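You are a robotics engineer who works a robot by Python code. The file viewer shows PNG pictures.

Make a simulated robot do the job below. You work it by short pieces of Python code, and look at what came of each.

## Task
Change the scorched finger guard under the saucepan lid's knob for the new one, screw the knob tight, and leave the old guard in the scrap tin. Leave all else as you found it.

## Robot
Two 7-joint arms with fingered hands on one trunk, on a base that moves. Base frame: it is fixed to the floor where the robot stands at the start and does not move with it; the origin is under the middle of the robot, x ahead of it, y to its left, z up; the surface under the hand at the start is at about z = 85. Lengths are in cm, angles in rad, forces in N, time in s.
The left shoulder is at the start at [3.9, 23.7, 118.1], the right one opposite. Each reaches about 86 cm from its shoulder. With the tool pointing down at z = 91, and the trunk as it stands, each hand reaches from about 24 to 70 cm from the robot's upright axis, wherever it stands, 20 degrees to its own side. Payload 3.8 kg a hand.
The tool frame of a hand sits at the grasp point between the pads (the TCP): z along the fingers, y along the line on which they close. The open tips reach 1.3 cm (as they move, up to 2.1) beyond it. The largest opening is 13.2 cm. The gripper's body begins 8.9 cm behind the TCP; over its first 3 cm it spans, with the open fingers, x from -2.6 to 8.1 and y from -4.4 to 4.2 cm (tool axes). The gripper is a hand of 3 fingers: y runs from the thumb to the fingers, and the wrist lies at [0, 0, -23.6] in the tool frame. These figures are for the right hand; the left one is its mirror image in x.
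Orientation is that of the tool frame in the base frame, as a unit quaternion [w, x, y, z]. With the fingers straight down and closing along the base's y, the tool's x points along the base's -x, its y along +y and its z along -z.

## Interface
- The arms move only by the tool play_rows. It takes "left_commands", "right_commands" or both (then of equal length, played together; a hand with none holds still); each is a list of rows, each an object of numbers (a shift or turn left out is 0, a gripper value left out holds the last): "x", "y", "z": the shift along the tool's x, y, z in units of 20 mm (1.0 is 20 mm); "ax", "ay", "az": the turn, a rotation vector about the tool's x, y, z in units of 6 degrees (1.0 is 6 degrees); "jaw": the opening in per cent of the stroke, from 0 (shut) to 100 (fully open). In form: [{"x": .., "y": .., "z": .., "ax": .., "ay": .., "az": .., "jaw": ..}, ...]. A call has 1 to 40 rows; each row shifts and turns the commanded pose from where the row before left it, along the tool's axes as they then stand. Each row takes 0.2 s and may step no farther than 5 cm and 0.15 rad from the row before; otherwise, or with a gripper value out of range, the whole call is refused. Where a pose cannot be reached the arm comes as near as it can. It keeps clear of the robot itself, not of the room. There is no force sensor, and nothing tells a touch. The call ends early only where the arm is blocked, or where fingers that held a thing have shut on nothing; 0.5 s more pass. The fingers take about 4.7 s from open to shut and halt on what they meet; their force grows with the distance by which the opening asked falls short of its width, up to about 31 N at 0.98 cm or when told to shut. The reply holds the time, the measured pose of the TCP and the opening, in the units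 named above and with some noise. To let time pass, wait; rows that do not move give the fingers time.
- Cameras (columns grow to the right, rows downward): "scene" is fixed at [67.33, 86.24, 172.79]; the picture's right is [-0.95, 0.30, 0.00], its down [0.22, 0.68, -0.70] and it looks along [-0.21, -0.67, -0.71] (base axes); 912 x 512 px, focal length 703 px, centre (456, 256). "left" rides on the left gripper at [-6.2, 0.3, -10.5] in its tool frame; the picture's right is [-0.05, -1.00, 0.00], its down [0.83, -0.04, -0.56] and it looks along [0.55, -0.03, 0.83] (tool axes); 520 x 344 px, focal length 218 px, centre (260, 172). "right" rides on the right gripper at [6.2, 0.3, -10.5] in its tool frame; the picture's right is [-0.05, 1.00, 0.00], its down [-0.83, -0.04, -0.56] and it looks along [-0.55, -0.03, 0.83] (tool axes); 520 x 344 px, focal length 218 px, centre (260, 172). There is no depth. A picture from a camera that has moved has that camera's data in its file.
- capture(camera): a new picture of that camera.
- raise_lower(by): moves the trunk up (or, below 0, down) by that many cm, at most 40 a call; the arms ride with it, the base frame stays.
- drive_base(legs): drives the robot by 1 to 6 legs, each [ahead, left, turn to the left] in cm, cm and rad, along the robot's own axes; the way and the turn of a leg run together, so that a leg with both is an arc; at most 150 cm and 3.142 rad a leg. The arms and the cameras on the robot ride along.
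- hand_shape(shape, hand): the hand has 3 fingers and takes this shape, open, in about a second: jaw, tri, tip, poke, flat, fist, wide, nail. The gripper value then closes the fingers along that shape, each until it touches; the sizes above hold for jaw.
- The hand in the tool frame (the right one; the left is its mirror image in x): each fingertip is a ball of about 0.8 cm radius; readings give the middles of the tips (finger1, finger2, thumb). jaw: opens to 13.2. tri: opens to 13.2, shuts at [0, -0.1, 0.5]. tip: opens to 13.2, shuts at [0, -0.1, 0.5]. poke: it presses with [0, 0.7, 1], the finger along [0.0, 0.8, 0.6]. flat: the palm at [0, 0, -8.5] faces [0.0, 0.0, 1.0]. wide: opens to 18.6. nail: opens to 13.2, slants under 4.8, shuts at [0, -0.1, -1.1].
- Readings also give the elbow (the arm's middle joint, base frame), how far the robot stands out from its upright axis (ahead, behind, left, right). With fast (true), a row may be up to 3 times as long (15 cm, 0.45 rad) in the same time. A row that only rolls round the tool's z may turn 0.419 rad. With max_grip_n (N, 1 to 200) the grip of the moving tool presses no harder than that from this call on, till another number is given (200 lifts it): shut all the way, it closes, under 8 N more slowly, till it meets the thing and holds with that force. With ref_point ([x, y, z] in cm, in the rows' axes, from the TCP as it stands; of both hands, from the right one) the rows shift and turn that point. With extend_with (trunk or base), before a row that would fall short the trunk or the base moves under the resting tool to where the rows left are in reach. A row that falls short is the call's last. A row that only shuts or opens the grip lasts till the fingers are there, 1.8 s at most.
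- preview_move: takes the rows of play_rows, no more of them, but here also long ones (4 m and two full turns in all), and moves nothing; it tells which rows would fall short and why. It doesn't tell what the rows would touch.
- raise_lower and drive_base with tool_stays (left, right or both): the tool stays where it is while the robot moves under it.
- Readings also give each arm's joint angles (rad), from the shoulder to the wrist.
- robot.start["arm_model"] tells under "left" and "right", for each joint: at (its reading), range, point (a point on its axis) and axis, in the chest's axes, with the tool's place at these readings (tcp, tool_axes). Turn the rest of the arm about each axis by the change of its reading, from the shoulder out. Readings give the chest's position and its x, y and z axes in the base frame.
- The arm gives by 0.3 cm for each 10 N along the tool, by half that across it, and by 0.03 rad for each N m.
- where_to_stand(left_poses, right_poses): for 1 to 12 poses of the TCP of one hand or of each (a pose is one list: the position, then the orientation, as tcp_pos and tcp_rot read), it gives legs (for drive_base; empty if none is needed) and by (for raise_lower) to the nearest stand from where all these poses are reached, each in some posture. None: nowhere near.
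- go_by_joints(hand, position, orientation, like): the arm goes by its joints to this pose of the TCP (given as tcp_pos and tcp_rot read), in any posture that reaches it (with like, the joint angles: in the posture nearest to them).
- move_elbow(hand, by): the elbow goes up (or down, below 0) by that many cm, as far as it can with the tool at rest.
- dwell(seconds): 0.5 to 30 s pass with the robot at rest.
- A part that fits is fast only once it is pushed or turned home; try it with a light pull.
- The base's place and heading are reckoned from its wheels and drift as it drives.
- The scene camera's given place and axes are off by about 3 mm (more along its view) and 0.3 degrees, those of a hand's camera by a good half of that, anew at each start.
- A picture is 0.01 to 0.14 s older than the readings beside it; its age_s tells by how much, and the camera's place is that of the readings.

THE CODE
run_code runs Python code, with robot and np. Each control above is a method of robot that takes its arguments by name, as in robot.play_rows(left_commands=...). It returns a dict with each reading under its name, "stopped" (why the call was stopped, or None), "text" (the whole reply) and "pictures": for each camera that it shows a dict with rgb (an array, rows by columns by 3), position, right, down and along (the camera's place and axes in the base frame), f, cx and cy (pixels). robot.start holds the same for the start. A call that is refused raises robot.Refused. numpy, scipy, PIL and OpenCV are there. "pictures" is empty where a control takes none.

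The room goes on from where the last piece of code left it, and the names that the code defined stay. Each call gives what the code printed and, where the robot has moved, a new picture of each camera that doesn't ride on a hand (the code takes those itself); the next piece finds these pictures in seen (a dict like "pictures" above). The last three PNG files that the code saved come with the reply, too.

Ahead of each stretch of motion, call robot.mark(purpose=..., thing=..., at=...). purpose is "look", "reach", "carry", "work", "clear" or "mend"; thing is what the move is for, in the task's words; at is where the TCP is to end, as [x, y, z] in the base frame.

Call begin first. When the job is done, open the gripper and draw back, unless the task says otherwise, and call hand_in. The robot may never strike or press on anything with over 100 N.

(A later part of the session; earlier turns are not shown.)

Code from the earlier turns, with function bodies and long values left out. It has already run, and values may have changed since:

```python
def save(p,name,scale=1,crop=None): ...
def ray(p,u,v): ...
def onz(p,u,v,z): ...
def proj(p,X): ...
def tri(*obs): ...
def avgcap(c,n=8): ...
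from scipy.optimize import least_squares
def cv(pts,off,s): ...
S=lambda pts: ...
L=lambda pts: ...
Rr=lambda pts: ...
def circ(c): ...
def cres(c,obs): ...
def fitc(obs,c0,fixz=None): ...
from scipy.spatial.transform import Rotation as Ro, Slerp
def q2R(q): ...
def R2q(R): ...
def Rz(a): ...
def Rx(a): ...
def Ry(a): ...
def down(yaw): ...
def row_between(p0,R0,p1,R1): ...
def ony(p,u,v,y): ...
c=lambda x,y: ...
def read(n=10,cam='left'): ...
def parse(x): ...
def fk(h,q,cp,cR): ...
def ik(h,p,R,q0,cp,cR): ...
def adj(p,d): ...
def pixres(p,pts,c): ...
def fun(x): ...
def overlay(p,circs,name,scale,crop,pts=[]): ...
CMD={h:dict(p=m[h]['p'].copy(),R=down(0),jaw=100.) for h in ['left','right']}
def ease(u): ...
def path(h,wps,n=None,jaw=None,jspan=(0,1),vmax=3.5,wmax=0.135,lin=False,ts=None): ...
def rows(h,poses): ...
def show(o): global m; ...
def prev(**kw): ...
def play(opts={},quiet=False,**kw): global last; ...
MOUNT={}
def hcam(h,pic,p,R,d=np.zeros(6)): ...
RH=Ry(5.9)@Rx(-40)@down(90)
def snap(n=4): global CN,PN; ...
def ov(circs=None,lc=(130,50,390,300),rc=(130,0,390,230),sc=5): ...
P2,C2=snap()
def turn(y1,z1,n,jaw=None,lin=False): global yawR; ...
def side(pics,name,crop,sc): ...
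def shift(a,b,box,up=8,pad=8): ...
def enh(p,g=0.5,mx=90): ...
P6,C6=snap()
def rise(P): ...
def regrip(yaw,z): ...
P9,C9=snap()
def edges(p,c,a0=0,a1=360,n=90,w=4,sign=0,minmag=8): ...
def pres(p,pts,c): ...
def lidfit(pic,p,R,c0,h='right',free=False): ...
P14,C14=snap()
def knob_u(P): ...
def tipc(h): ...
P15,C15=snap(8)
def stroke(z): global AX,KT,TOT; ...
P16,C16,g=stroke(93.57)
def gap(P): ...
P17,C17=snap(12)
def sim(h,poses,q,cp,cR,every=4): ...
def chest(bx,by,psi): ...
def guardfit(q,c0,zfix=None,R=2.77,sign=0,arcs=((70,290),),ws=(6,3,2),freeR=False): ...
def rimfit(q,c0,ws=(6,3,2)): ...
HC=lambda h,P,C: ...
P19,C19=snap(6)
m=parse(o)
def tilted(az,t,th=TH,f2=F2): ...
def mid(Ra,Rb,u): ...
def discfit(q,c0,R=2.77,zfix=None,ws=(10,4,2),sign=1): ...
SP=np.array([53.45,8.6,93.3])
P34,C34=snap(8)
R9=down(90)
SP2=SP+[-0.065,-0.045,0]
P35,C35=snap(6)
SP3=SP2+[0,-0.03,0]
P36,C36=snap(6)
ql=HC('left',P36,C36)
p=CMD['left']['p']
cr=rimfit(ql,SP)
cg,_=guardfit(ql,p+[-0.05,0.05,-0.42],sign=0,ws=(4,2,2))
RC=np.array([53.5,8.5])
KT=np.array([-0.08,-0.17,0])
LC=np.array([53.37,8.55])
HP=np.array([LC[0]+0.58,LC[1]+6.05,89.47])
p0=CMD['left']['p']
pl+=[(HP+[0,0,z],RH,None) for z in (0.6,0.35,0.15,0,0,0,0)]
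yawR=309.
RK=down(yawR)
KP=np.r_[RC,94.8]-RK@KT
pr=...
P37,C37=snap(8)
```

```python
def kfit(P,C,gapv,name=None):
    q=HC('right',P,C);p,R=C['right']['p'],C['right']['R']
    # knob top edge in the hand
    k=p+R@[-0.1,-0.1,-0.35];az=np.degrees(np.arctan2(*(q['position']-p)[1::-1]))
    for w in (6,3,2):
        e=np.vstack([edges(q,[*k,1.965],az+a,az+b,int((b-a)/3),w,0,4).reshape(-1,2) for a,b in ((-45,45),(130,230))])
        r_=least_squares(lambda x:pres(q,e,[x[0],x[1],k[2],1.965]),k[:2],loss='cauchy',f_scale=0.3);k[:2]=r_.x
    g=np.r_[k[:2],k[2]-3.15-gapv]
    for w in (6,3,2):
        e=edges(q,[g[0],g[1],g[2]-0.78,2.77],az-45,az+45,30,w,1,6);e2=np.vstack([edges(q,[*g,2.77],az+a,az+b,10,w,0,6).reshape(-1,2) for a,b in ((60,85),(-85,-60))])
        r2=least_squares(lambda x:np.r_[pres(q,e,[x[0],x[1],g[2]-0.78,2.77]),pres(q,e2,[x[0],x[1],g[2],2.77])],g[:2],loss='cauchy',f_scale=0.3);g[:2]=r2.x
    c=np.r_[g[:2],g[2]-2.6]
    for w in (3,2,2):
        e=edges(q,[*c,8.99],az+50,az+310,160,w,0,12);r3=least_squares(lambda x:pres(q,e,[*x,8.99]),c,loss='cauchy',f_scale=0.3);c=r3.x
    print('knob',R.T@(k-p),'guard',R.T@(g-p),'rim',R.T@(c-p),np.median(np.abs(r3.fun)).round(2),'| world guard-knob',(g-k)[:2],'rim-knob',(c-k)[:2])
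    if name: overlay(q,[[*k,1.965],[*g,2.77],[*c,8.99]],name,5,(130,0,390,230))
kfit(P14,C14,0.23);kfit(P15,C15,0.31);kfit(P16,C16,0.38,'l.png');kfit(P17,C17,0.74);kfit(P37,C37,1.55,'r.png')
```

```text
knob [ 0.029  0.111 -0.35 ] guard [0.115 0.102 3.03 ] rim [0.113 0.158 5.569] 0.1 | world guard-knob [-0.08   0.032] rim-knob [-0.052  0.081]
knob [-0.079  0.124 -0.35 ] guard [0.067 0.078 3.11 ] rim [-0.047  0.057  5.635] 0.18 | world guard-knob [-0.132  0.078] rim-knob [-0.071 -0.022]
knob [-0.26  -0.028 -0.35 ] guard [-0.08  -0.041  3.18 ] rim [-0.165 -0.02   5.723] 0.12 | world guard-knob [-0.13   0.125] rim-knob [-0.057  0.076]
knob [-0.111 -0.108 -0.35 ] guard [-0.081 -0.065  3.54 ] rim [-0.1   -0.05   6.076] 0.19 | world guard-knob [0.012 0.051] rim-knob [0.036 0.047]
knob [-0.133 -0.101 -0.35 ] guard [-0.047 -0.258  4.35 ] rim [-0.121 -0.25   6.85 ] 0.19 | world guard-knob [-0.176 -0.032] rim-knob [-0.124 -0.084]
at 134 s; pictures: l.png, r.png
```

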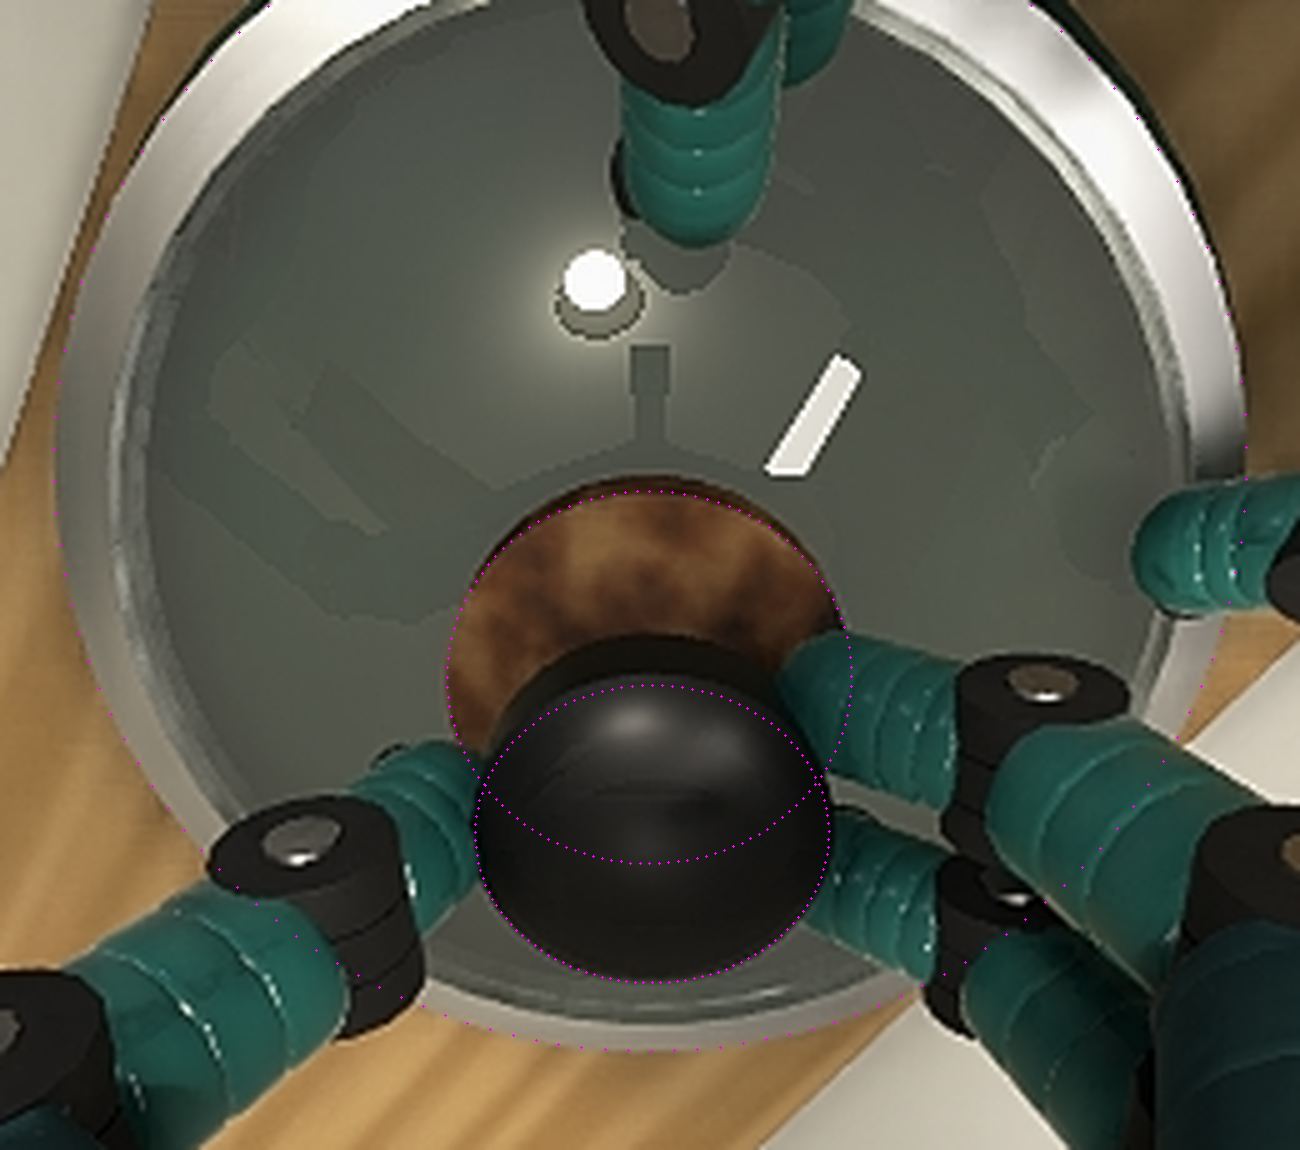

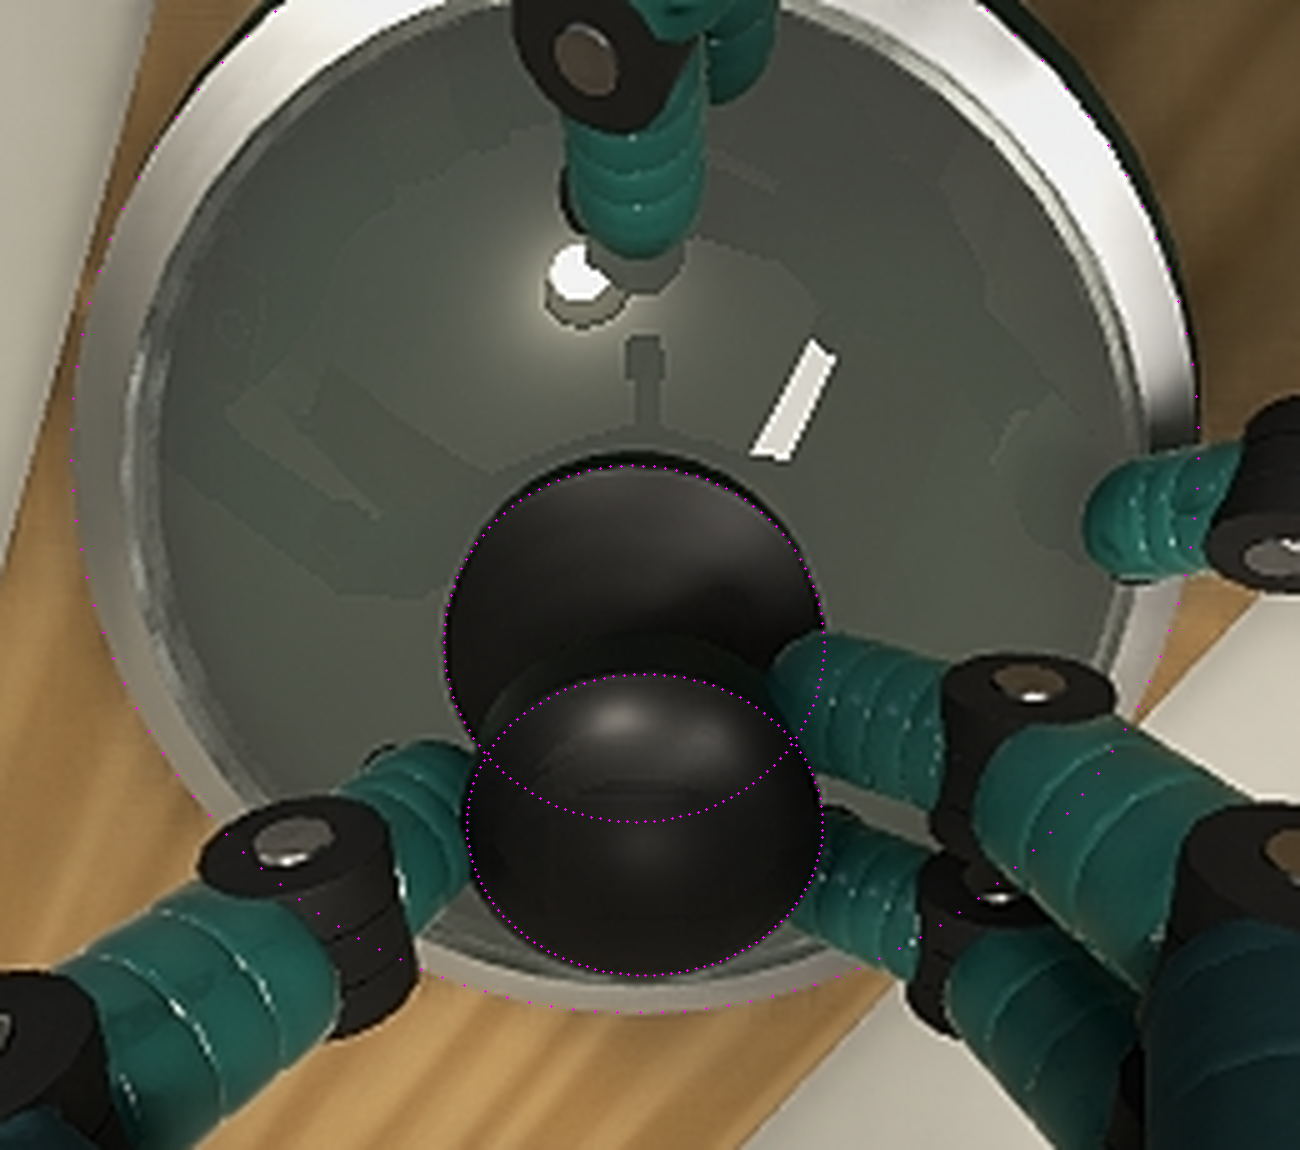

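```python
KP2=KP+[-0.02,-0.14,0]
o=play(right=[(np.r_[KP2[:2],z],RK,None) for z in (94.55,94.3,94.1,93.9,93.7,93.52)])
P38,C38=snap(8)
def gap2(P):
    a=shift(P37['left'],P['left'],(212,164,285,188),pad=10);b=shift(P16['left'],P['left'],(236,210,250,220),pad=12)
    a0=shift(P16['left'],P37['left'],(212,164,285,178),pad=10)
    print('guard',a,'knob',b);return a,b
gap2(P38);print(knob_u(P38));kfit(P38,C38,0.4)
side([enh(P16['left'],0.8,150),enh(P38['left'],0.8,150)],'l.png',(200,155,300,255),8)
```

```text
t 135.2 stopped None base [ 6.6    0.9   -0.312] chest [  6.05   0.9  117.2 ]
left p [54.34 14.45 89.77] dp [ 0.39 -0.15  0.3 ] dR [-0.19 -0.18 -0.17] w 7.05 el [ 37.    47.93 121.24] 
   q [ 1.166  1.639 -1.372  1.908 -0.773  0.74   0.393] tips [[-1.16, 4.29, 0.56], [1.25, 4.38, 0.48], [0.04, -4.39, 0.42]]
right p [53.69  8.53 93.58] dp [0.128 0.001 0.06 ] dR [ 0.05  0.1  -0.18] w 3.18 el [ 34.14 -13.91 120.42] 
   q [ 1.981 -0.105 -1.484  0.773 -1.328  1.435 -2.878] tips [[1.19, 1.95, 0.45], [-1.24, 1.93, 0.48], [-0.01, -2.71, 0.34]]
guard (array([0.375, 0.   ]), 0.987) knob (array([ 1.  , -0.75]), 0.868)
(array([-5.875,  5.375]), 0.932)
knob [-0.115 -0.168 -0.35 ] guard [ 0.004 -0.149  3.2  ] rim [-0.088 -0.139  5.737] 0.18 | world guard-knob [-0.06   0.104] rim-knob [0.006 0.039]
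at 135 s; pictures: scene, l.png
```

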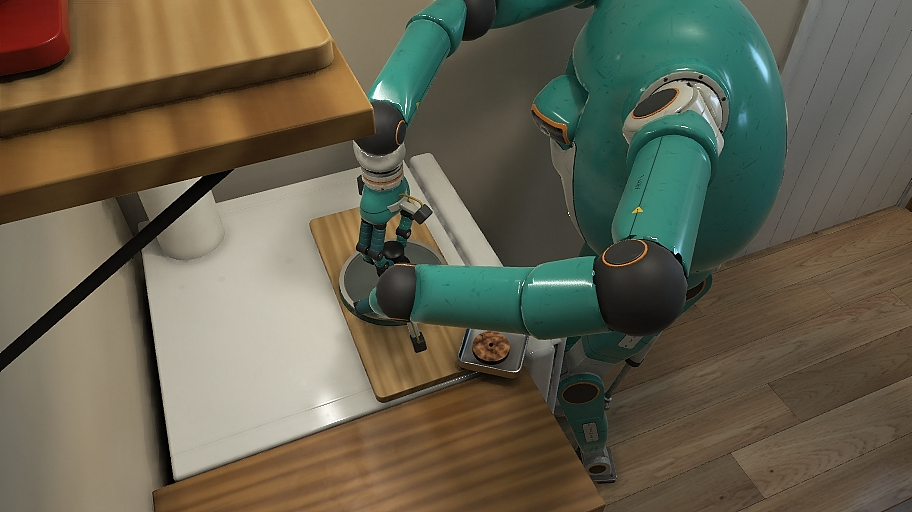

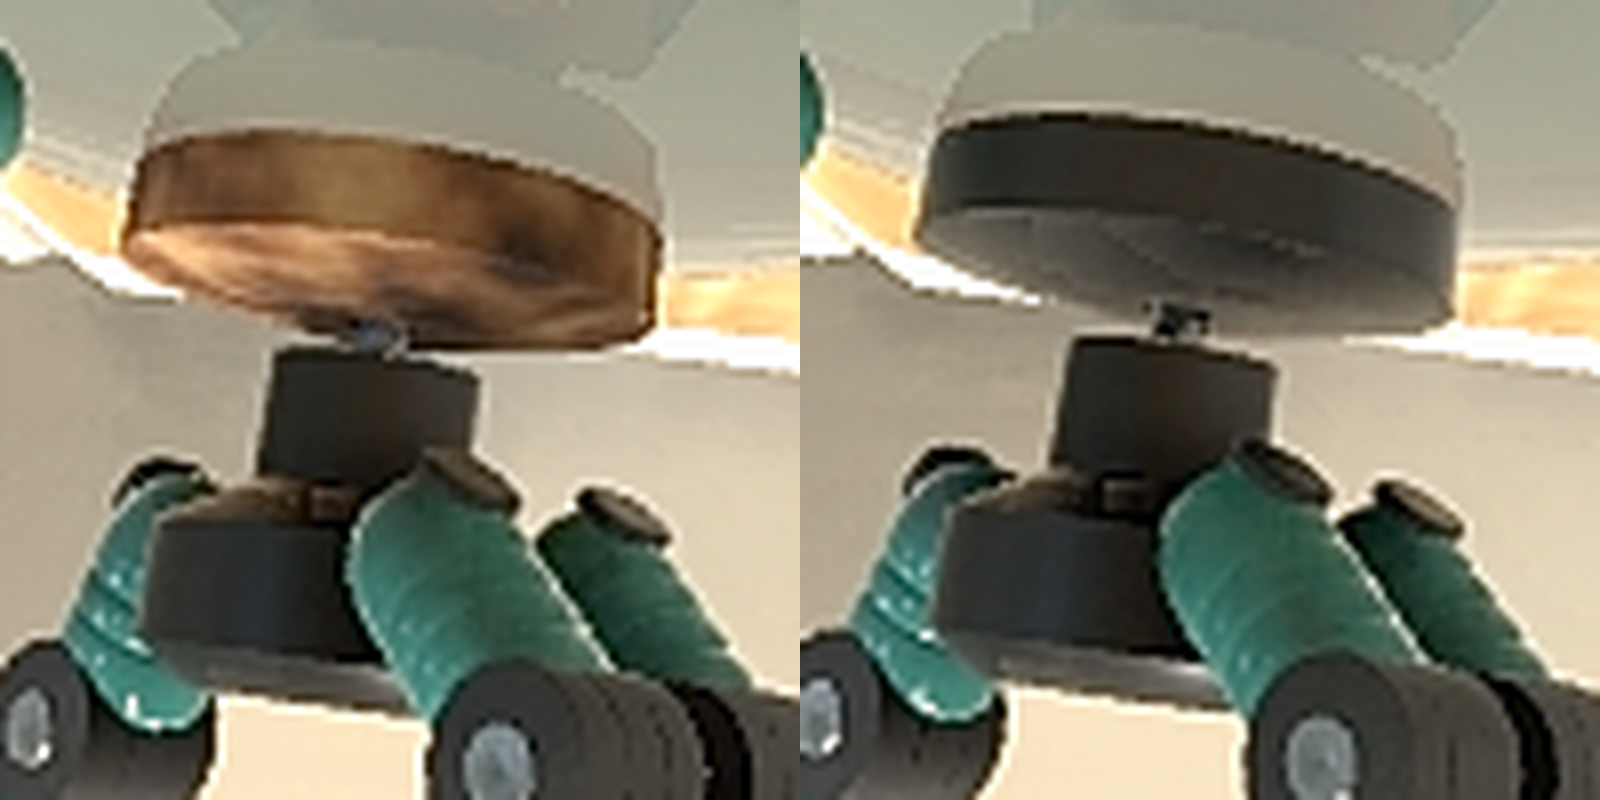

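```python
KT=np.array([-0.05,-0.22,0]);AX=(CMD['right']['p']+RK@KT)[:2];print(AX)
robot.mark(purpose='work',thing="saucepan lid's knob",at=[float(AX[0]),float(AX[1]),93.2])
pr=turn(-29,93.44,21);prev(right=pr)
o=play(right=pr)
P39,C39=snap(8)
def vedge(P,u0,u1,v0,v1,sign=-1):
    pr=P['rgb'][v0:v1,u0:u1].astype(float).mean((1,2));d=sign*np.diff(pr);i=int(np.argmax(d));lo,hi=max(0,i-1),min(len(d),i+2);w=np.clip(d[lo:hi],0,None)
    return v0+1+(np.arange(lo,hi)*w).sum()/w.sum()
def gap3(P):
    a=vedge(P['left'],232,246,162,178);b=vedge(P['left'],236,243,188,204);print('guard edge',round(a,2),'neck bottom',round(b,2),'diff',round(b-a,2));return b-a
for P in (P2,P6,P9,P14,P15,P16,P38,P39): gap3(P)
print(knob_u(P39));kfit(P39,C39,0.37)
side([enh(P38['left'],0.8,150),enh(P39['left'],0.8,150)],'l.png',(200,155,300,255),8)
```

```text
[53.422  8.352]
every row is in reach
right fingertips at the last pose, as now bent (base frame): [[53.7, 10.8, 92.9], [55.8, 9.6, 92.9], [52.4, 6.2, 93.1]]
t 139.8 stopped None base [ 6.6    0.9   -0.312] chest [  6.03   0.91 117.23]
left p [54.34 14.63 89.75] dp [0.39 0.03 0.28] dR [-0.16 -0.52 -0.14] w 6.94 el [ 36.86  48.09 121.47] 
   q [ 1.162  1.641 -1.374  1.909 -0.777  0.731  0.389] tips [[-1.23, 4.33, 0.56], [1.25, 4.38, 0.48], [0.04, -4.39, 0.42]]
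right p [53.73  8.51 93.5 ] dp [ 0.245 -0.059  0.06 ] dR [ 0.08 -0.14 -0.55] w 3.16 el [ 32.7  -11.04 125.22] 
   q [ 2.206 -0.143 -1.965  0.768 -0.738  1.225  2.899] tips [[1.19, 1.95, 0.45], [-1.24, 1.93, 0.48], [-0.01, -2.71, 0.34]]
guard edge 168.41 neck bottom 190.0 diff 21.59
guard edge 169.82 neck bottom 191.84 diff 22.02
guard edge 170.0 neck bottom 193.73 diff 23.73
guard edge 170.17 neck bottom 195.0 diff 24.83
guard edge 172.0 neck bottom 198.0 diff 26.0
guard edge 171.48 neck bottom 198.32 diff 26.83
guard edge 169.36 neck bottom 197.0 diff 27.64
guard edge 170.26 neck bottom 197.0 diff 26.74
(array([-6.125,  5.25 ]), 0.964)
knob [-0.223 -0.177 -0.35 ] guard [ 0.009 -0.14   3.17 ] rim [-0.056 -0.153  5.658] 0.1 | world guard-knob [-0.185  0.144] rim-knob [-0.134  0.102]
at 140 s; pictures: scene, l.png
```

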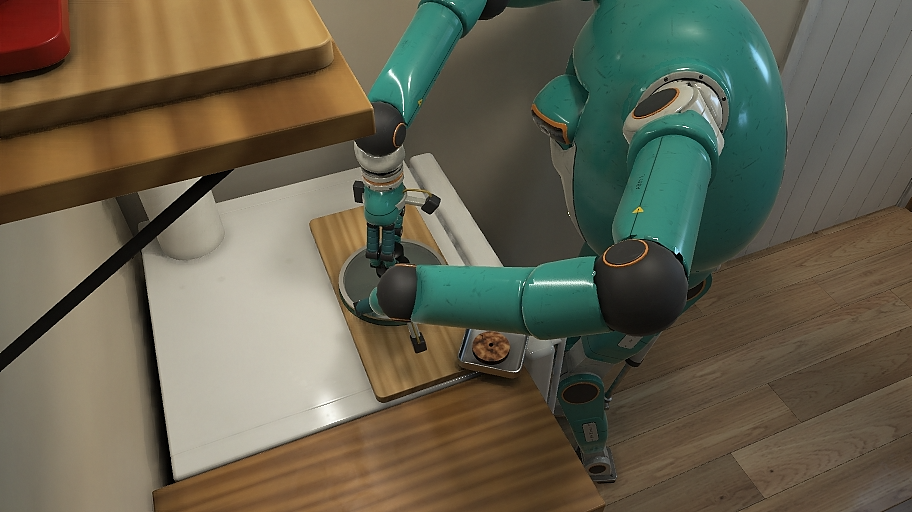

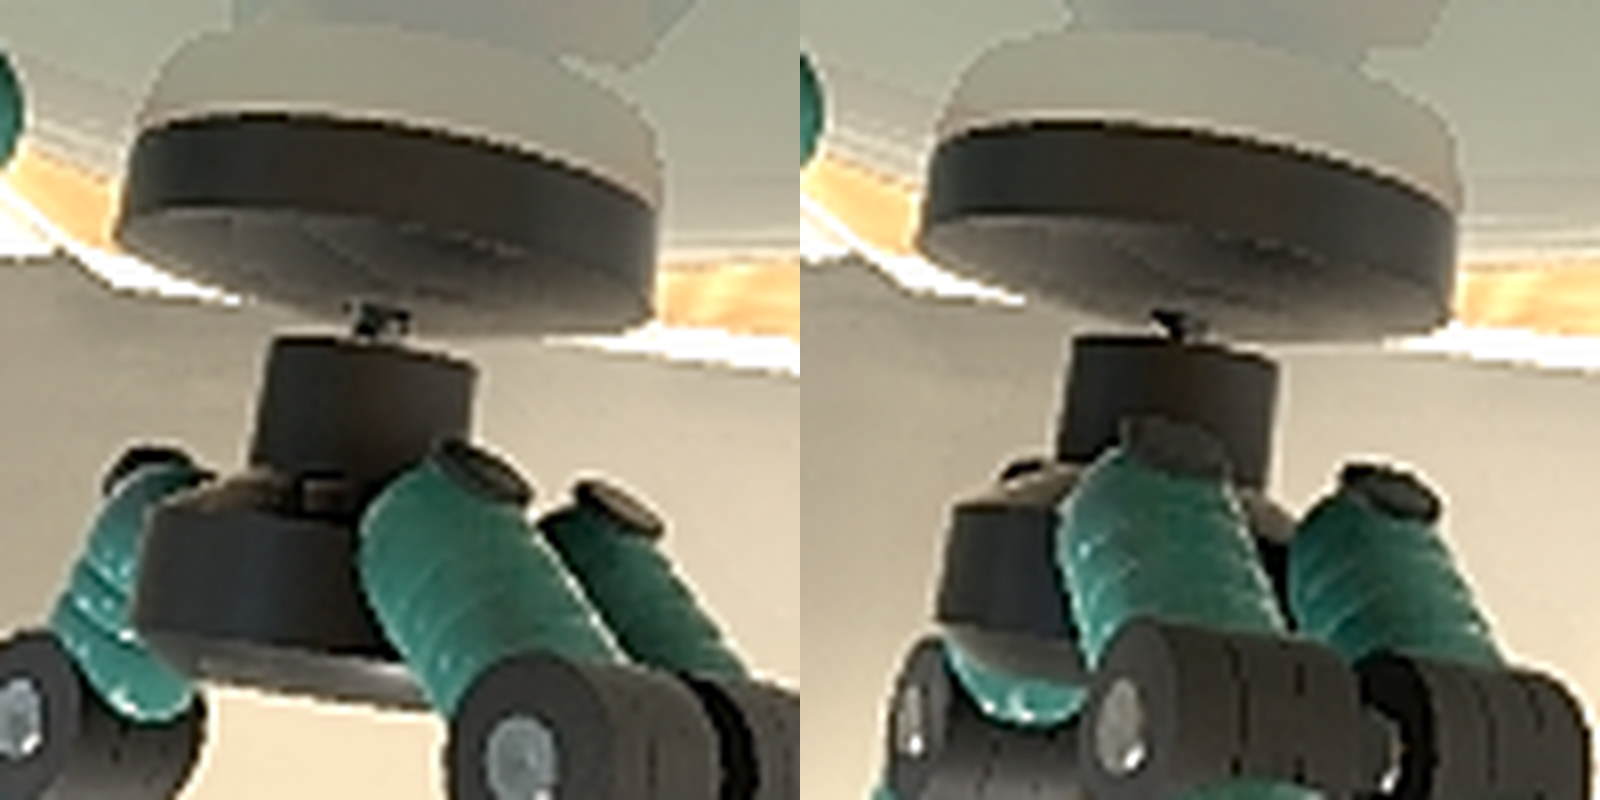

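```python
def twist(): return np.degrees(Ro.from_matrix(m['right']['R']@CMD['right']['R'].T).as_rotvec())[2]
def cw_regrip(g):
    global KT,AX
    KT=np.array([0,0.0,0]);z=93.22+g
    play(right=regrip(309,z))
    P,C=snap();p,R=CMD['right']['p'],CMD['right']['R']
    ku=knob_u(P);yc=0.1+ku[0][0]*0.0566;print('yc',round(yc,3),ku);gap3(P)
    assert abs(yc)<0.35
    KT=np.array([0.0,yc,0]);AX=(p+R@KT)[:2]
    return z
g=0.375;PS=[P39];last_d=26.74
for i in range(2):
    z=cw_regrip(g)
    play(right=turn(-29,z-0.12,19));g-=0.075
    P,C=snap(8);PS.append(P);d=gap3(P);print('>>> twist',twist(),knob_u(P),'AX',AX)
    if twist()>0.25 or d>last_d-0.3: break
    last_d=d
side([enh(P['left'],0.8,150) for P in PS],'l.png',(200,155,300,255),6)
```

```text
Traceback (most recent call last):
  File "code54", line 13, in <module>
    z=cw_regrip(g)
  File "code54", line 5, in cw_regrip
    play(right=regrip(309,z))
    ~~~~^^^^^^^^^^^^^^^^^^^^^
  File "code11", line 37, in play
    o=robot.play_rows(**{h+'_commands':rows(h,ps) for h,ps in kw.items()},**opts);last=o
Refused: row 4 steps farther than a row can; nothing moved
at 140 s; pictures: scene
```

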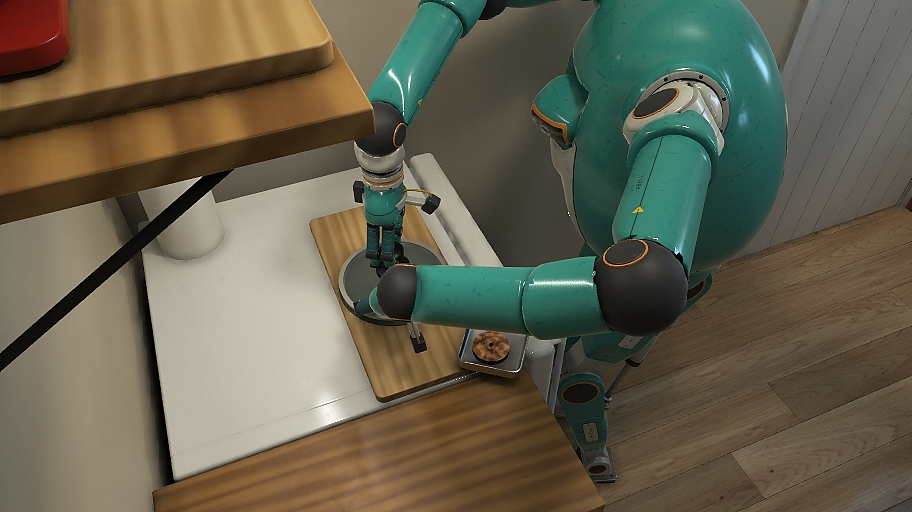

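```python
yawR=-29.;print(CMD['right']['p'],AX)
def regrip(yaw,z):
    p0,R=CMD['right']['p'].copy(),CMD['right']['R']
    p=np.r_[AX,z]-R@KT
    pr=[(p0,R,27),(p0,R,33),(p,R,38)]
    CMD['right']['p']=p.copy()
    tr=turn(yaw,z,int(np.ceil(abs(yaw-yawR)/19)),jaw=38);CMD['right']['p']=p0
    tr[-1]=(tr[-1][0],tr[-1][1],33)
    return pr+tr+[(tr[-1][0],tr[-1][1],0)]
g=0.375;PS=[P39];last_d=26.74
for i in range(2):
    z=cw_regrip(g)
    play(right=turn(-29,z-0.12,19));g-=0.075
    P,C=snap(8);PS.append(P);d=gap3(P);print('>>> twist',twist(),knob_u(P),'AX',AX)
    if twist()>0.25 or d>last_d-0.3: break
    last_d=d
side([enh(P['left'],0.8,150) for P in PS],'l.png',(200,155,300,255),6)
```

```text
[53.485  8.569 93.44 ] [53.422  8.352]
t 146.5 stopped None base [ 6.6    0.9   -0.312] chest [  6.06   0.92 117.24]
left p [54.33 14.64 89.75] dp [0.38 0.04 0.28] dR [-0.26 -0.41 -0.09] w 6.95 el [ 36.86  48.09 121.47] 
   q [ 1.162  1.639 -1.374  1.906 -0.773  0.737  0.389] tips [[-1.23, 4.33, 0.56], [1.25, 4.38, 0.48], [0.04, -4.39, 0.42]]
right p [53.76  8.39 93.6 ] dp [0.338 0.038 0.005] dR [ 0.05 -0.15 -0.54] w 3.25 el [ 34.03 -14.12 120.42] 
   q [ 1.972 -0.099 -1.475  0.785 -1.346  1.436 -2.866] tips [[1.19, 2.1, 0.51], [-1.16, 2.07, 0.49], [-0.01, -2.71, 0.34]]
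yc -0.126 (array([-4.   ,  4.625]), 0.933)
guard edge 170.42 neck bottom 197.0 diff 26.58
t 150.8 stopped None base [ 6.61   0.9   -0.312] chest [  6.1   0.9 117.2]
left p [54.34 14.65 89.74] dp [0.39 0.05 0.27] dR [-0.24 -0.45 -0.16] w 6.96 el [ 36.86  48.09 121.47] 
   q [ 1.164  1.642 -1.372  1.909 -0.775  0.735  0.391] tips [[-1.23, 4.33, 0.56], [1.25, 4.38, 0.48], [0.04, -4.39, 0.42]]
right p [53.68  8.4  93.53] dp [0.295 0.017 0.055] dR [ 0.16 -0.28 -0.55] w 3.27 el [ 32.61 -11.23 125.18] 
   q [ 2.21  -0.134 -1.963  0.787 -0.745  1.216  2.908] tips [[1.19, 2.1, 0.51], [-1.13, 2.0, 0.5], [-0.01, -2.71, 0.34]]
guard edge 170.66 neck bottom 196.0 diff 25.34
>>> twist -0.5454464646791957 (array([-4.75 ,  4.875]), 0.971) AX [53.324  8.272]
t 157.4 stopped None base [ 6.6    0.9   -0.312] chest [  6.08   0.9  117.21]
left p [54.33 14.64 89.74] dp [0.38 0.04 0.27] dR [-0.16 -0.37 -0.19] w 6.92 el [ 36.56  47.99 121.76] 
   q [ 1.164  1.641 -1.372  1.908 -0.775  0.737  0.389] tips [[-1.12, 4.25, 0.55], [1.25, 4.38, 0.48], [0.04, -4.39, 0.42]]
right p [53.55  8.3  93.4 ] dp [ 0.226  0.028 -0.12 ] dR [ 0.16 -0.2  -0.34] w 3.15 el [ 34.12 -14.33 120.39] 
   q [ 1.967 -0.087 -1.47   0.813 -1.356  1.433 -2.854] tips [[1.23, 2.32, 0.48], [-1.19, 2.34, 0.5], [0.0, -2.51, 0.44]]
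yc 0.036 (array([-1.125,  5.75 ]), 0.935)
guard edge 170.7 neck bottom 196.0 diff 25.3
t 161.6 stopped None base [ 6.6    0.9   -0.312] chest [  6.09   0.88 117.22]
left p [54.34 14.61 89.73] dp [0.39 0.01 0.26] dR [-0.09 -0.44 -0.17] w 6.98 el [ 36.7   48.   121.23] 
   q [ 1.166  1.641 -1.374  1.911 -0.782  0.733  0.398] tips [[-1.21, 4.3, 0.48], [1.25, 4.38, 0.48], [0.04, -4.39, 0.42]]
right p [53.57  8.13 93.3 ] dp [ 0.235 -0.133 -0.1  ] dR [ 0.11 -0.03 -0.66] w 3.15 el [ 33.01 -11.12 125.12] 
   q [ 2.199 -0.126 -1.946  0.796 -0.766  1.22   2.915] tips [[1.23, 2.32, 0.48], [-1.19, 2.34, 0.5], [0.0, -2.51, 0.44]]
guard edge 171.11 neck bottom 195.0 diff 23.89
>>> twist -0.6562168296914066 (array([-1.375,  5.875]), 0.968) AX [53.352  8.295]
at 162 s; pictures: scene, l.png
```

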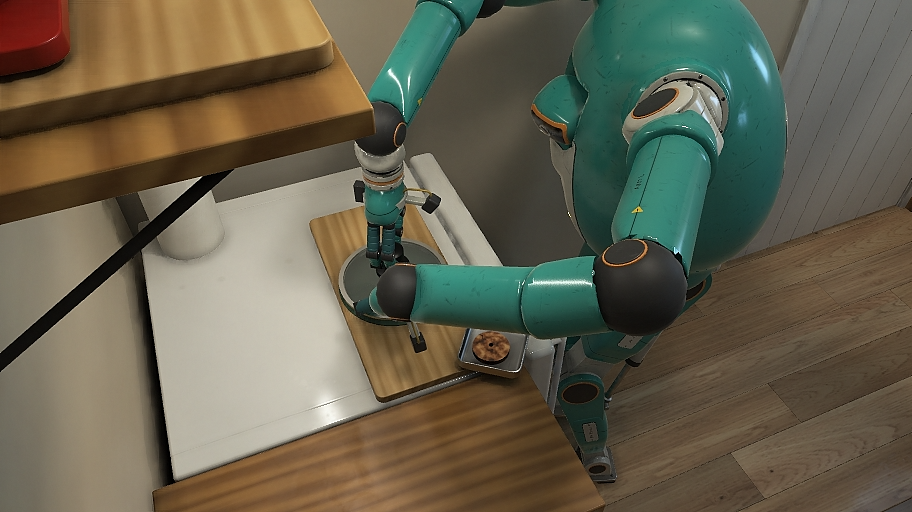

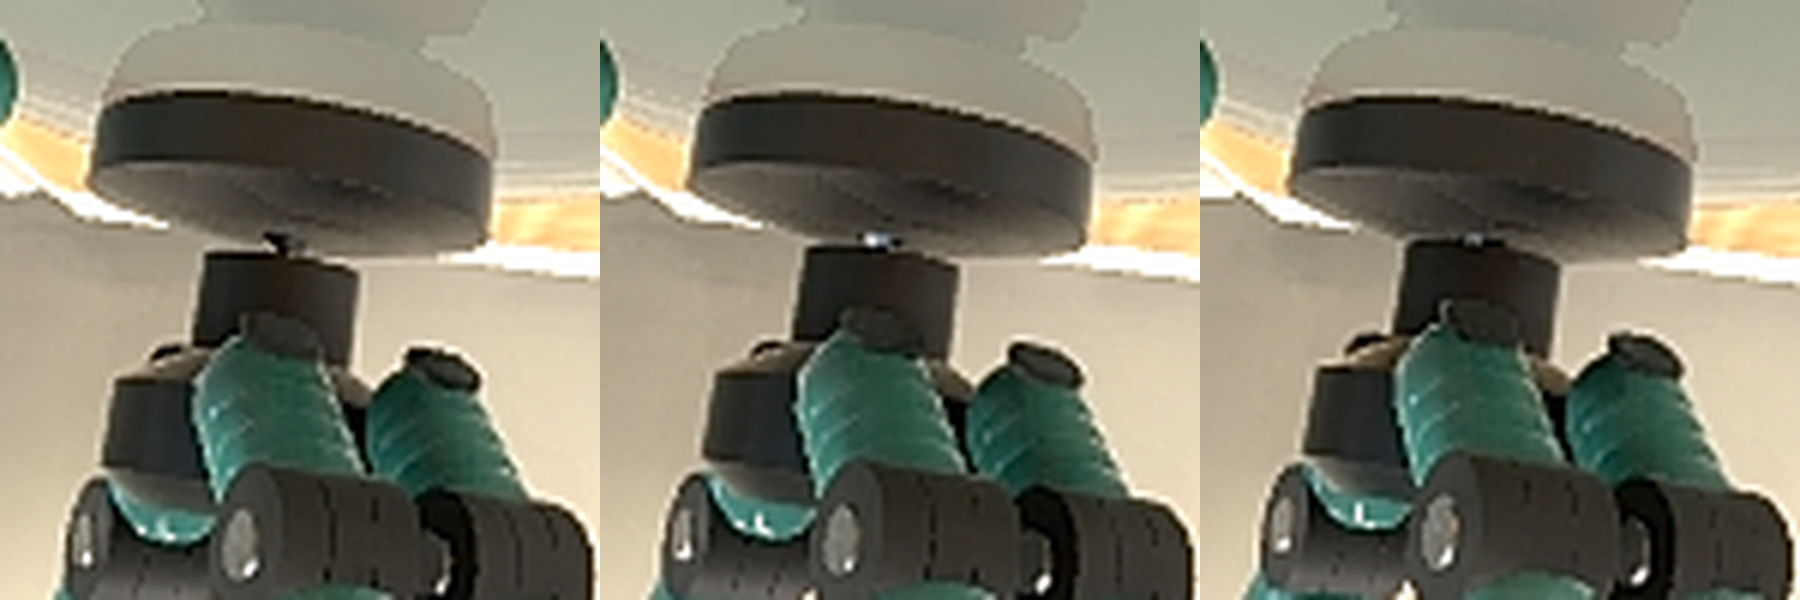

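```python
g=0.25;PS=[PS[-1]];last_d=23.89
for i in range(2):
    z=cw_regrip(g)
    play(right=turn(-29,z-0.13,19));g-=0.09
    P,C=snap(8);PS.append(P);d=gap3(P);print('>>> twist',twist(),knob_u(P),'AX',AX)
    if twist()>0.1 or d>last_d-0.3: break
    last_d=d
side([enh(P['left'],0.7,120) for P in PS+[P2]],'l.png',(210,160,290,230),6)
```

```text
t 168.5 stopped None base [ 6.6    0.9   -0.312] chest [  6.02   0.93 117.17]
left p [54.34 14.62 89.74] dp [0.39 0.02 0.27] dR [-0.08 -0.54  0.04] w 6.99 el [ 36.7   48.   121.23] 
   q [ 1.164  1.639 -1.375  1.911 -0.782  0.731  0.398] tips [[-1.21, 4.3, 0.48], [1.25, 4.38, 0.48], [0.04, -4.39, 0.42]]
right p [53.69  8.35 93.37] dp [ 0.338  0.055 -0.1  ] dR [-0.2  -0.16 -0.29] w 3.27 el [ 34.09 -14.22 119.97] 
   q [ 1.963 -0.099 -1.466  0.789 -1.361  1.442 -2.868] tips [[1.16, 1.98, 0.52], [-1.21, 2.02, 0.45], [0.03, -2.56, 0.27]]
yc -0.126 (array([-4.   ,  5.375]), 0.939)
guard edge 171.0 neck bottom 195.0 diff 24.0
t 172.8 stopped None base [ 6.61   0.9   -0.312] chest [  6.16   0.81 117.06]
left p [54.29 14.59 89.73] dp [ 0.34 -0.01  0.26] dR [-0.01 -0.37 -0.2 ] w 6.99 el [ 36.7   48.   121.23] 
   q [ 1.166  1.642 -1.374  1.915 -0.782  0.733  0.4  ] tips [[-1.21, 4.3, 0.48], [1.25, 4.38, 0.48], [0.04, -4.39, 0.42]]
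right p [53.56  8.34 93.39] dp [0.245 0.014 0.05 ] dR [ 0.11 -0.03 -0.18] w 3.27 el [ 32.83 -11.6  125.42] 
   q [ 2.208 -0.127 -1.957  0.799 -0.756  1.213  2.909] tips [[1.16, 1.98, 0.52], [-1.21, 2.02, 0.45], [0.03, -2.56, 0.27]]
guard edge 171.08 neck bottom 193.85 diff 22.77
>>> twist -0.18391234265906262 (array([-4.5  ,  5.375]), 0.971) AX [53.254  8.216]
t 179.3 stopped None base [ 6.6    0.9   -0.312] chest [  6.15   0.79 117.04]
left p [54.31 14.58 89.7 ] dp [ 0.36 -0.02  0.23] dR [-0.09 -0.44 -0.17] w 6.94 el [ 36.7   48.   121.23] 
   q [ 1.166  1.642 -1.374  1.915 -0.782  0.731  0.4  ] tips [[-1.21, 4.3, 0.48], [1.25, 4.38, 0.48], [0.04, -4.39, 0.42]]
right p [53.35  8.18 93.29] dp [ 0.096 -0.036 -0.09 ] dR [ 0.16 -0.2  -0.34] w 3.15 el [ 34.35 -14.63 120.34] 
   q [ 1.967 -0.082 -1.47   0.826 -1.36   1.431 -2.848] tips [[1.23, 2.16, 0.54], [-1.22, 2.28, 0.48], [0.03, -2.36, 0.33]]
yc 0.05 (array([-0.875,  6.   ]), 0.94)
guard edge 171.32 neck bottom 194.0 diff 22.68
t 183.5 stopped None base [ 6.6    0.9   -0.312] chest [  6.07   0.95 117.19]
left p [54.3  14.61 89.73] dp [0.35 0.01 0.26] dR [-0.09 -0.14 -0.28] w 7.01 el [ 36.94  47.99 121.32] 
   q [ 1.166  1.637 -1.374  1.908 -0.78   0.738  0.398] tips [[-1.16, 4.33, 0.57], [1.25, 4.38, 0.48], [0.04, -4.39, 0.42]]
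right p [53.37  8.11 93.12] dp [ 0.101 -0.093 -0.13 ] dR [-0.11  0.03 -0.43] w 3.2 el [ 32.66 -11.88 125.05] 
   q [ 2.201 -0.126 -1.953  0.805 -0.764  1.213  2.915] tips [[1.23, 2.16, 0.54], [-1.21, 2.16, 0.58], [0.03, -2.36, 0.33]]
guard edge 171.13 neck bottom 192.84 diff 21.72
>>> twist -0.4346221446638184 (array([-1.25,  6.  ]), 0.977) AX [53.293  8.247]
at 184 s; pictures: scene, l.png
```

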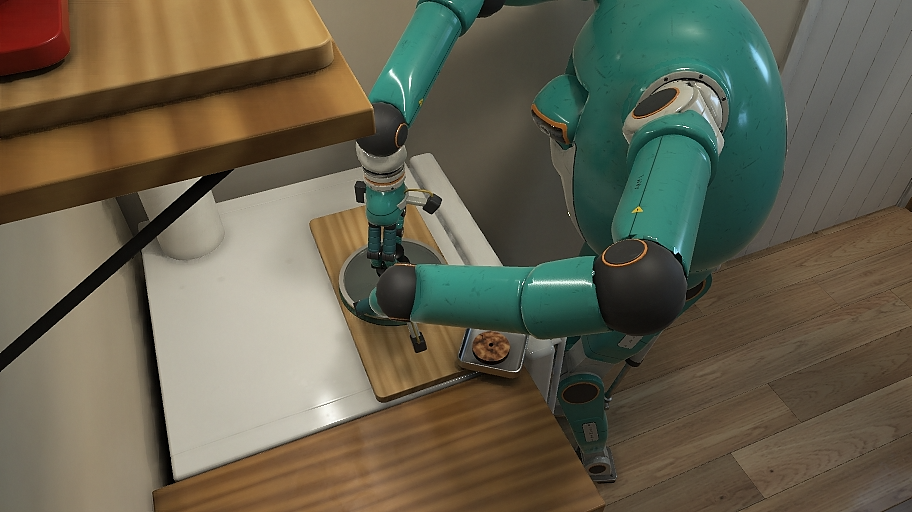

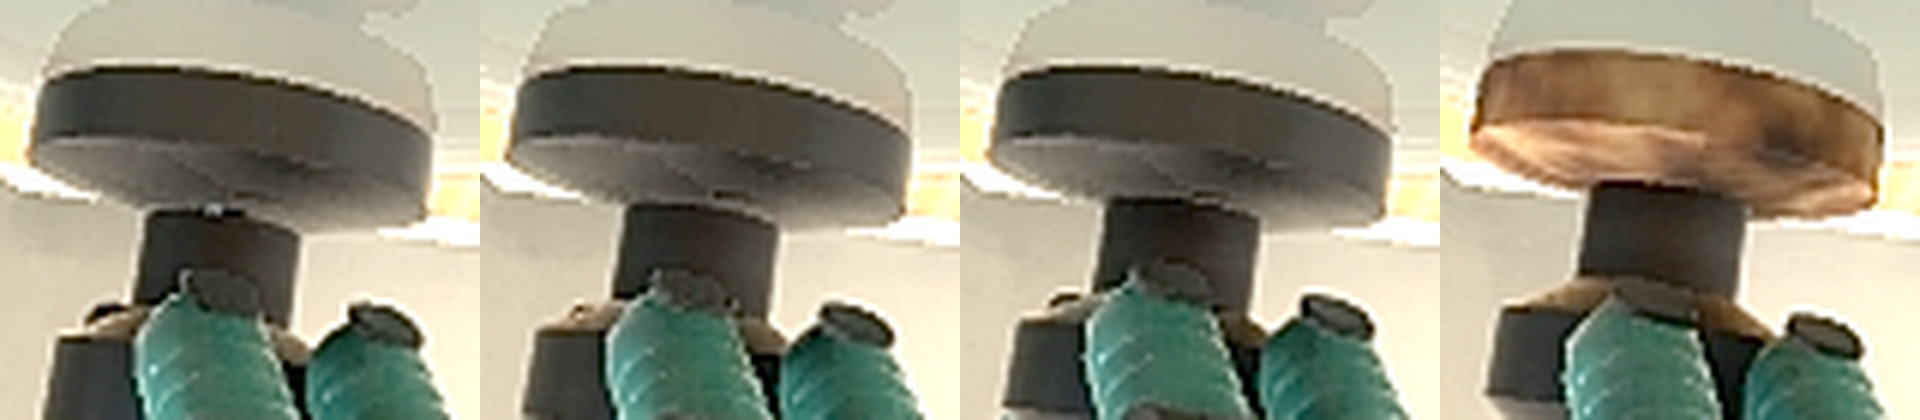

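```python
z=cw_regrip(0.1)
hp=CMD['left']['p']-[0,0,0.15];TW=[]
for i in range(8):
    pr=turn(yawR-40,z-0.04-0.01*i,4)
    o=play(right=pr,left=[(hp,RH,None)]*4) if i==0 else play(right=pr)
    P,C=snap(4);p_=P['right'];Rc=np.stack([p_['right'],p_['down'],p_['along']],1)
    t2=np.degrees(Ro.from_matrix(Rc@MOUNT['right']['R'].T@CMD['right']['R'].T).as_rotvec())[2]
    d=gap3(P);TW.append((P,C,yawR));print('>>> yaw',yawR,'twist',round(twist(),2),round(t2,2),knob_u(P))
    if (twist()+t2)/2>0.05: break
side([enh(t[0]['left'],0.7,120) for t in TW[-3:]],'l.png',(200,155,300,255),6);save(P['right'],'r.png',2)
```

```text
t 190.4 stopped None base [ 6.6    0.9   -0.312] chest [  6.12   0.98 117.19]
left p [54.32 14.61 89.7 ] dp [0.37 0.01 0.23] dR [-0.08 -0.08 -0.13] w 6.96 el [ 36.95  47.66 121.18] 
   q [ 1.166  1.637 -1.374  1.906 -0.778  0.74   0.398] tips [[-1.17, 4.28, 0.59], [1.25, 4.38, 0.48], [0.04, -4.39, 0.42]]
right p [53.6   8.29 93.08] dp [ 0.307  0.043 -0.24 ] dR [ 0.    0.   -0.29] w 3.32 el [ 34.33 -14.34 120.25] 
   q [ 1.957 -0.098 -1.457  0.796 -1.374  1.443 -2.862] tips [[1.22, 2.01, 0.48], [-1.18, 2.11, 0.45], [0.0, -2.65, 0.35]]
yc -0.119 (array([-3.875,  5.625]), 0.94)
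guard edge 171.59 neck bottom 193.0 diff 21.41
t 191.6 stopped None base [ 6.61   0.9   -0.312] chest [  6.07   0.97 117.21]
left p [54.38 14.62 89.7 ] dp [0.43 0.02 0.38] dR [-0.08 -0.24 -0.07] w 7.0 el [ 36.82  48.06 121.19] 
   q [ 1.164  1.637 -1.374  1.906 -0.78   0.735  0.396] tips [[-1.23, 4.36, 0.48], [1.25, 4.38, 0.48], [0.04, -4.39, 0.42]]
right p [53.68  8.21 93.27] dp [ 0.36  0.04 -0.01] dR [-0.08  0.08 -0.46] w 3.32 el [ 34.17 -14.14 120.56] 
   q [ 1.984 -0.096 -1.518  0.792 -1.302  1.412 -2.173] tips [[1.22, 2.01, 0.48], [-1.18, 2.11, 0.45], [0.0, -2.65, 0.35]]
guard edge 171.42 neck bottom 192.93 diff 21.51
>>> yaw 269 twist -0.46 -0.33 (array([-3.875,  6.   ]), 0.915)
t 192.8 stopped None base [ 6.6    0.9   -0.312] chest [  6.08   0.97 117.21]
left p [54.35 14.63 89.71] dp [0.4  0.03 0.39] dR [-0.08 -0.24 -0.07] w 7.05 el [ 36.82  48.06 121.19] 
   q [ 1.164  1.637 -1.374  1.906 -0.777  0.738  0.394] tips [[-1.21, 4.3, 0.43], [1.25, 4.38, 0.48], [0.07, -4.53, 0.41]]
right p [53.64  8.13 93.22] dp [ 0.349  0.036 -0.05 ] dR [-0.06 -0.15 -0.23] w 3.32 el [ 34.   -13.9  121.02] 
   q [ 1.998 -0.091 -1.548  0.801 -1.267  1.395 -1.478] tips [[1.22, 2.01, 0.48], [-1.18, 2.11, 0.45], [0.0, -2.65, 0.35]]
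guard edge 171.29 neck bottom 192.34 diff 21.05
>>> yaw 229 twist -0.23 -0.12 (array([-4.  ,  5.75]), 0.908)
t 194.1 stopped None base [ 6.6    0.9   -0.312] chest [  6.08   0.97 117.2 ]
left p [54.34 14.61 89.7 ] dp [0.39 0.01 0.38] dR [ 0.02 -0.34 -0.13] w 7.02 el [ 36.82  48.06 121.19] 
   q [ 1.162  1.637 -1.374  1.908 -0.778  0.735  0.394] tips [[-1.21, 4.3, 0.43], [1.25, 4.38, 0.48], [0.07, -4.53, 0.41]]
right p [53.63  8.1  93.17] dp [ 0.411  0.046 -0.09 ] dR [-0.23 -0.02 -0.28] w 3.32 el [ 33.83 -14.12 121.42] 
   q [ 2.018 -0.091 -1.585  0.803 -1.225  1.379 -0.784] tips [[1.22, 2.01, 0.48], [-1.18, 2.11, 0.45], [0.0, -2.65, 0.35]]
guard edge 171.47 neck bottom 192.78 diff 21.31
>>> yaw 189 twist -0.28 -0.26 (array([-4.25 ,  6.125]), 0.856)
t 195.5 stopped None base [ 6.6    0.9   -0.312] chest [  6.09   0.97 117.21]
left p [54.35 14.63 89.71] dp [0.4  0.03 0.39] dR [-0.08 -0.08 -0.13] w 7.0 el [ 36.86  47.91 121.3 ] 
   q [ 1.164  1.635 -1.374  1.902 -0.775  0.742  0.394] tips [[-1.25, 4.34, 0.61], [1.25, 4.38, 0.48], [-0.04, -4.37, 0.49]]
right p [53.47  8.02 93.14] dp [ 0.331 -0.05  -0.11 ] dR [0.06 0.22 0.04] w 3.29 el [ 33.96 -13.97 121.94] 
   q [ 2.035 -0.086 -1.623  0.81  -1.176  1.358 -0.098] tips [[1.22, 2.01, 0.48], [-1.18, 2.11, 0.45], [0.0, -2.65, 0.35]]
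guard edge 171.26 neck bottom 192.26 diff 21.0
>>> yaw 149 twist 0.04 0.14 (array([-3.875,  5.875]), 0.751)
at 195 s; pictures: scene, l.png, r.png
```

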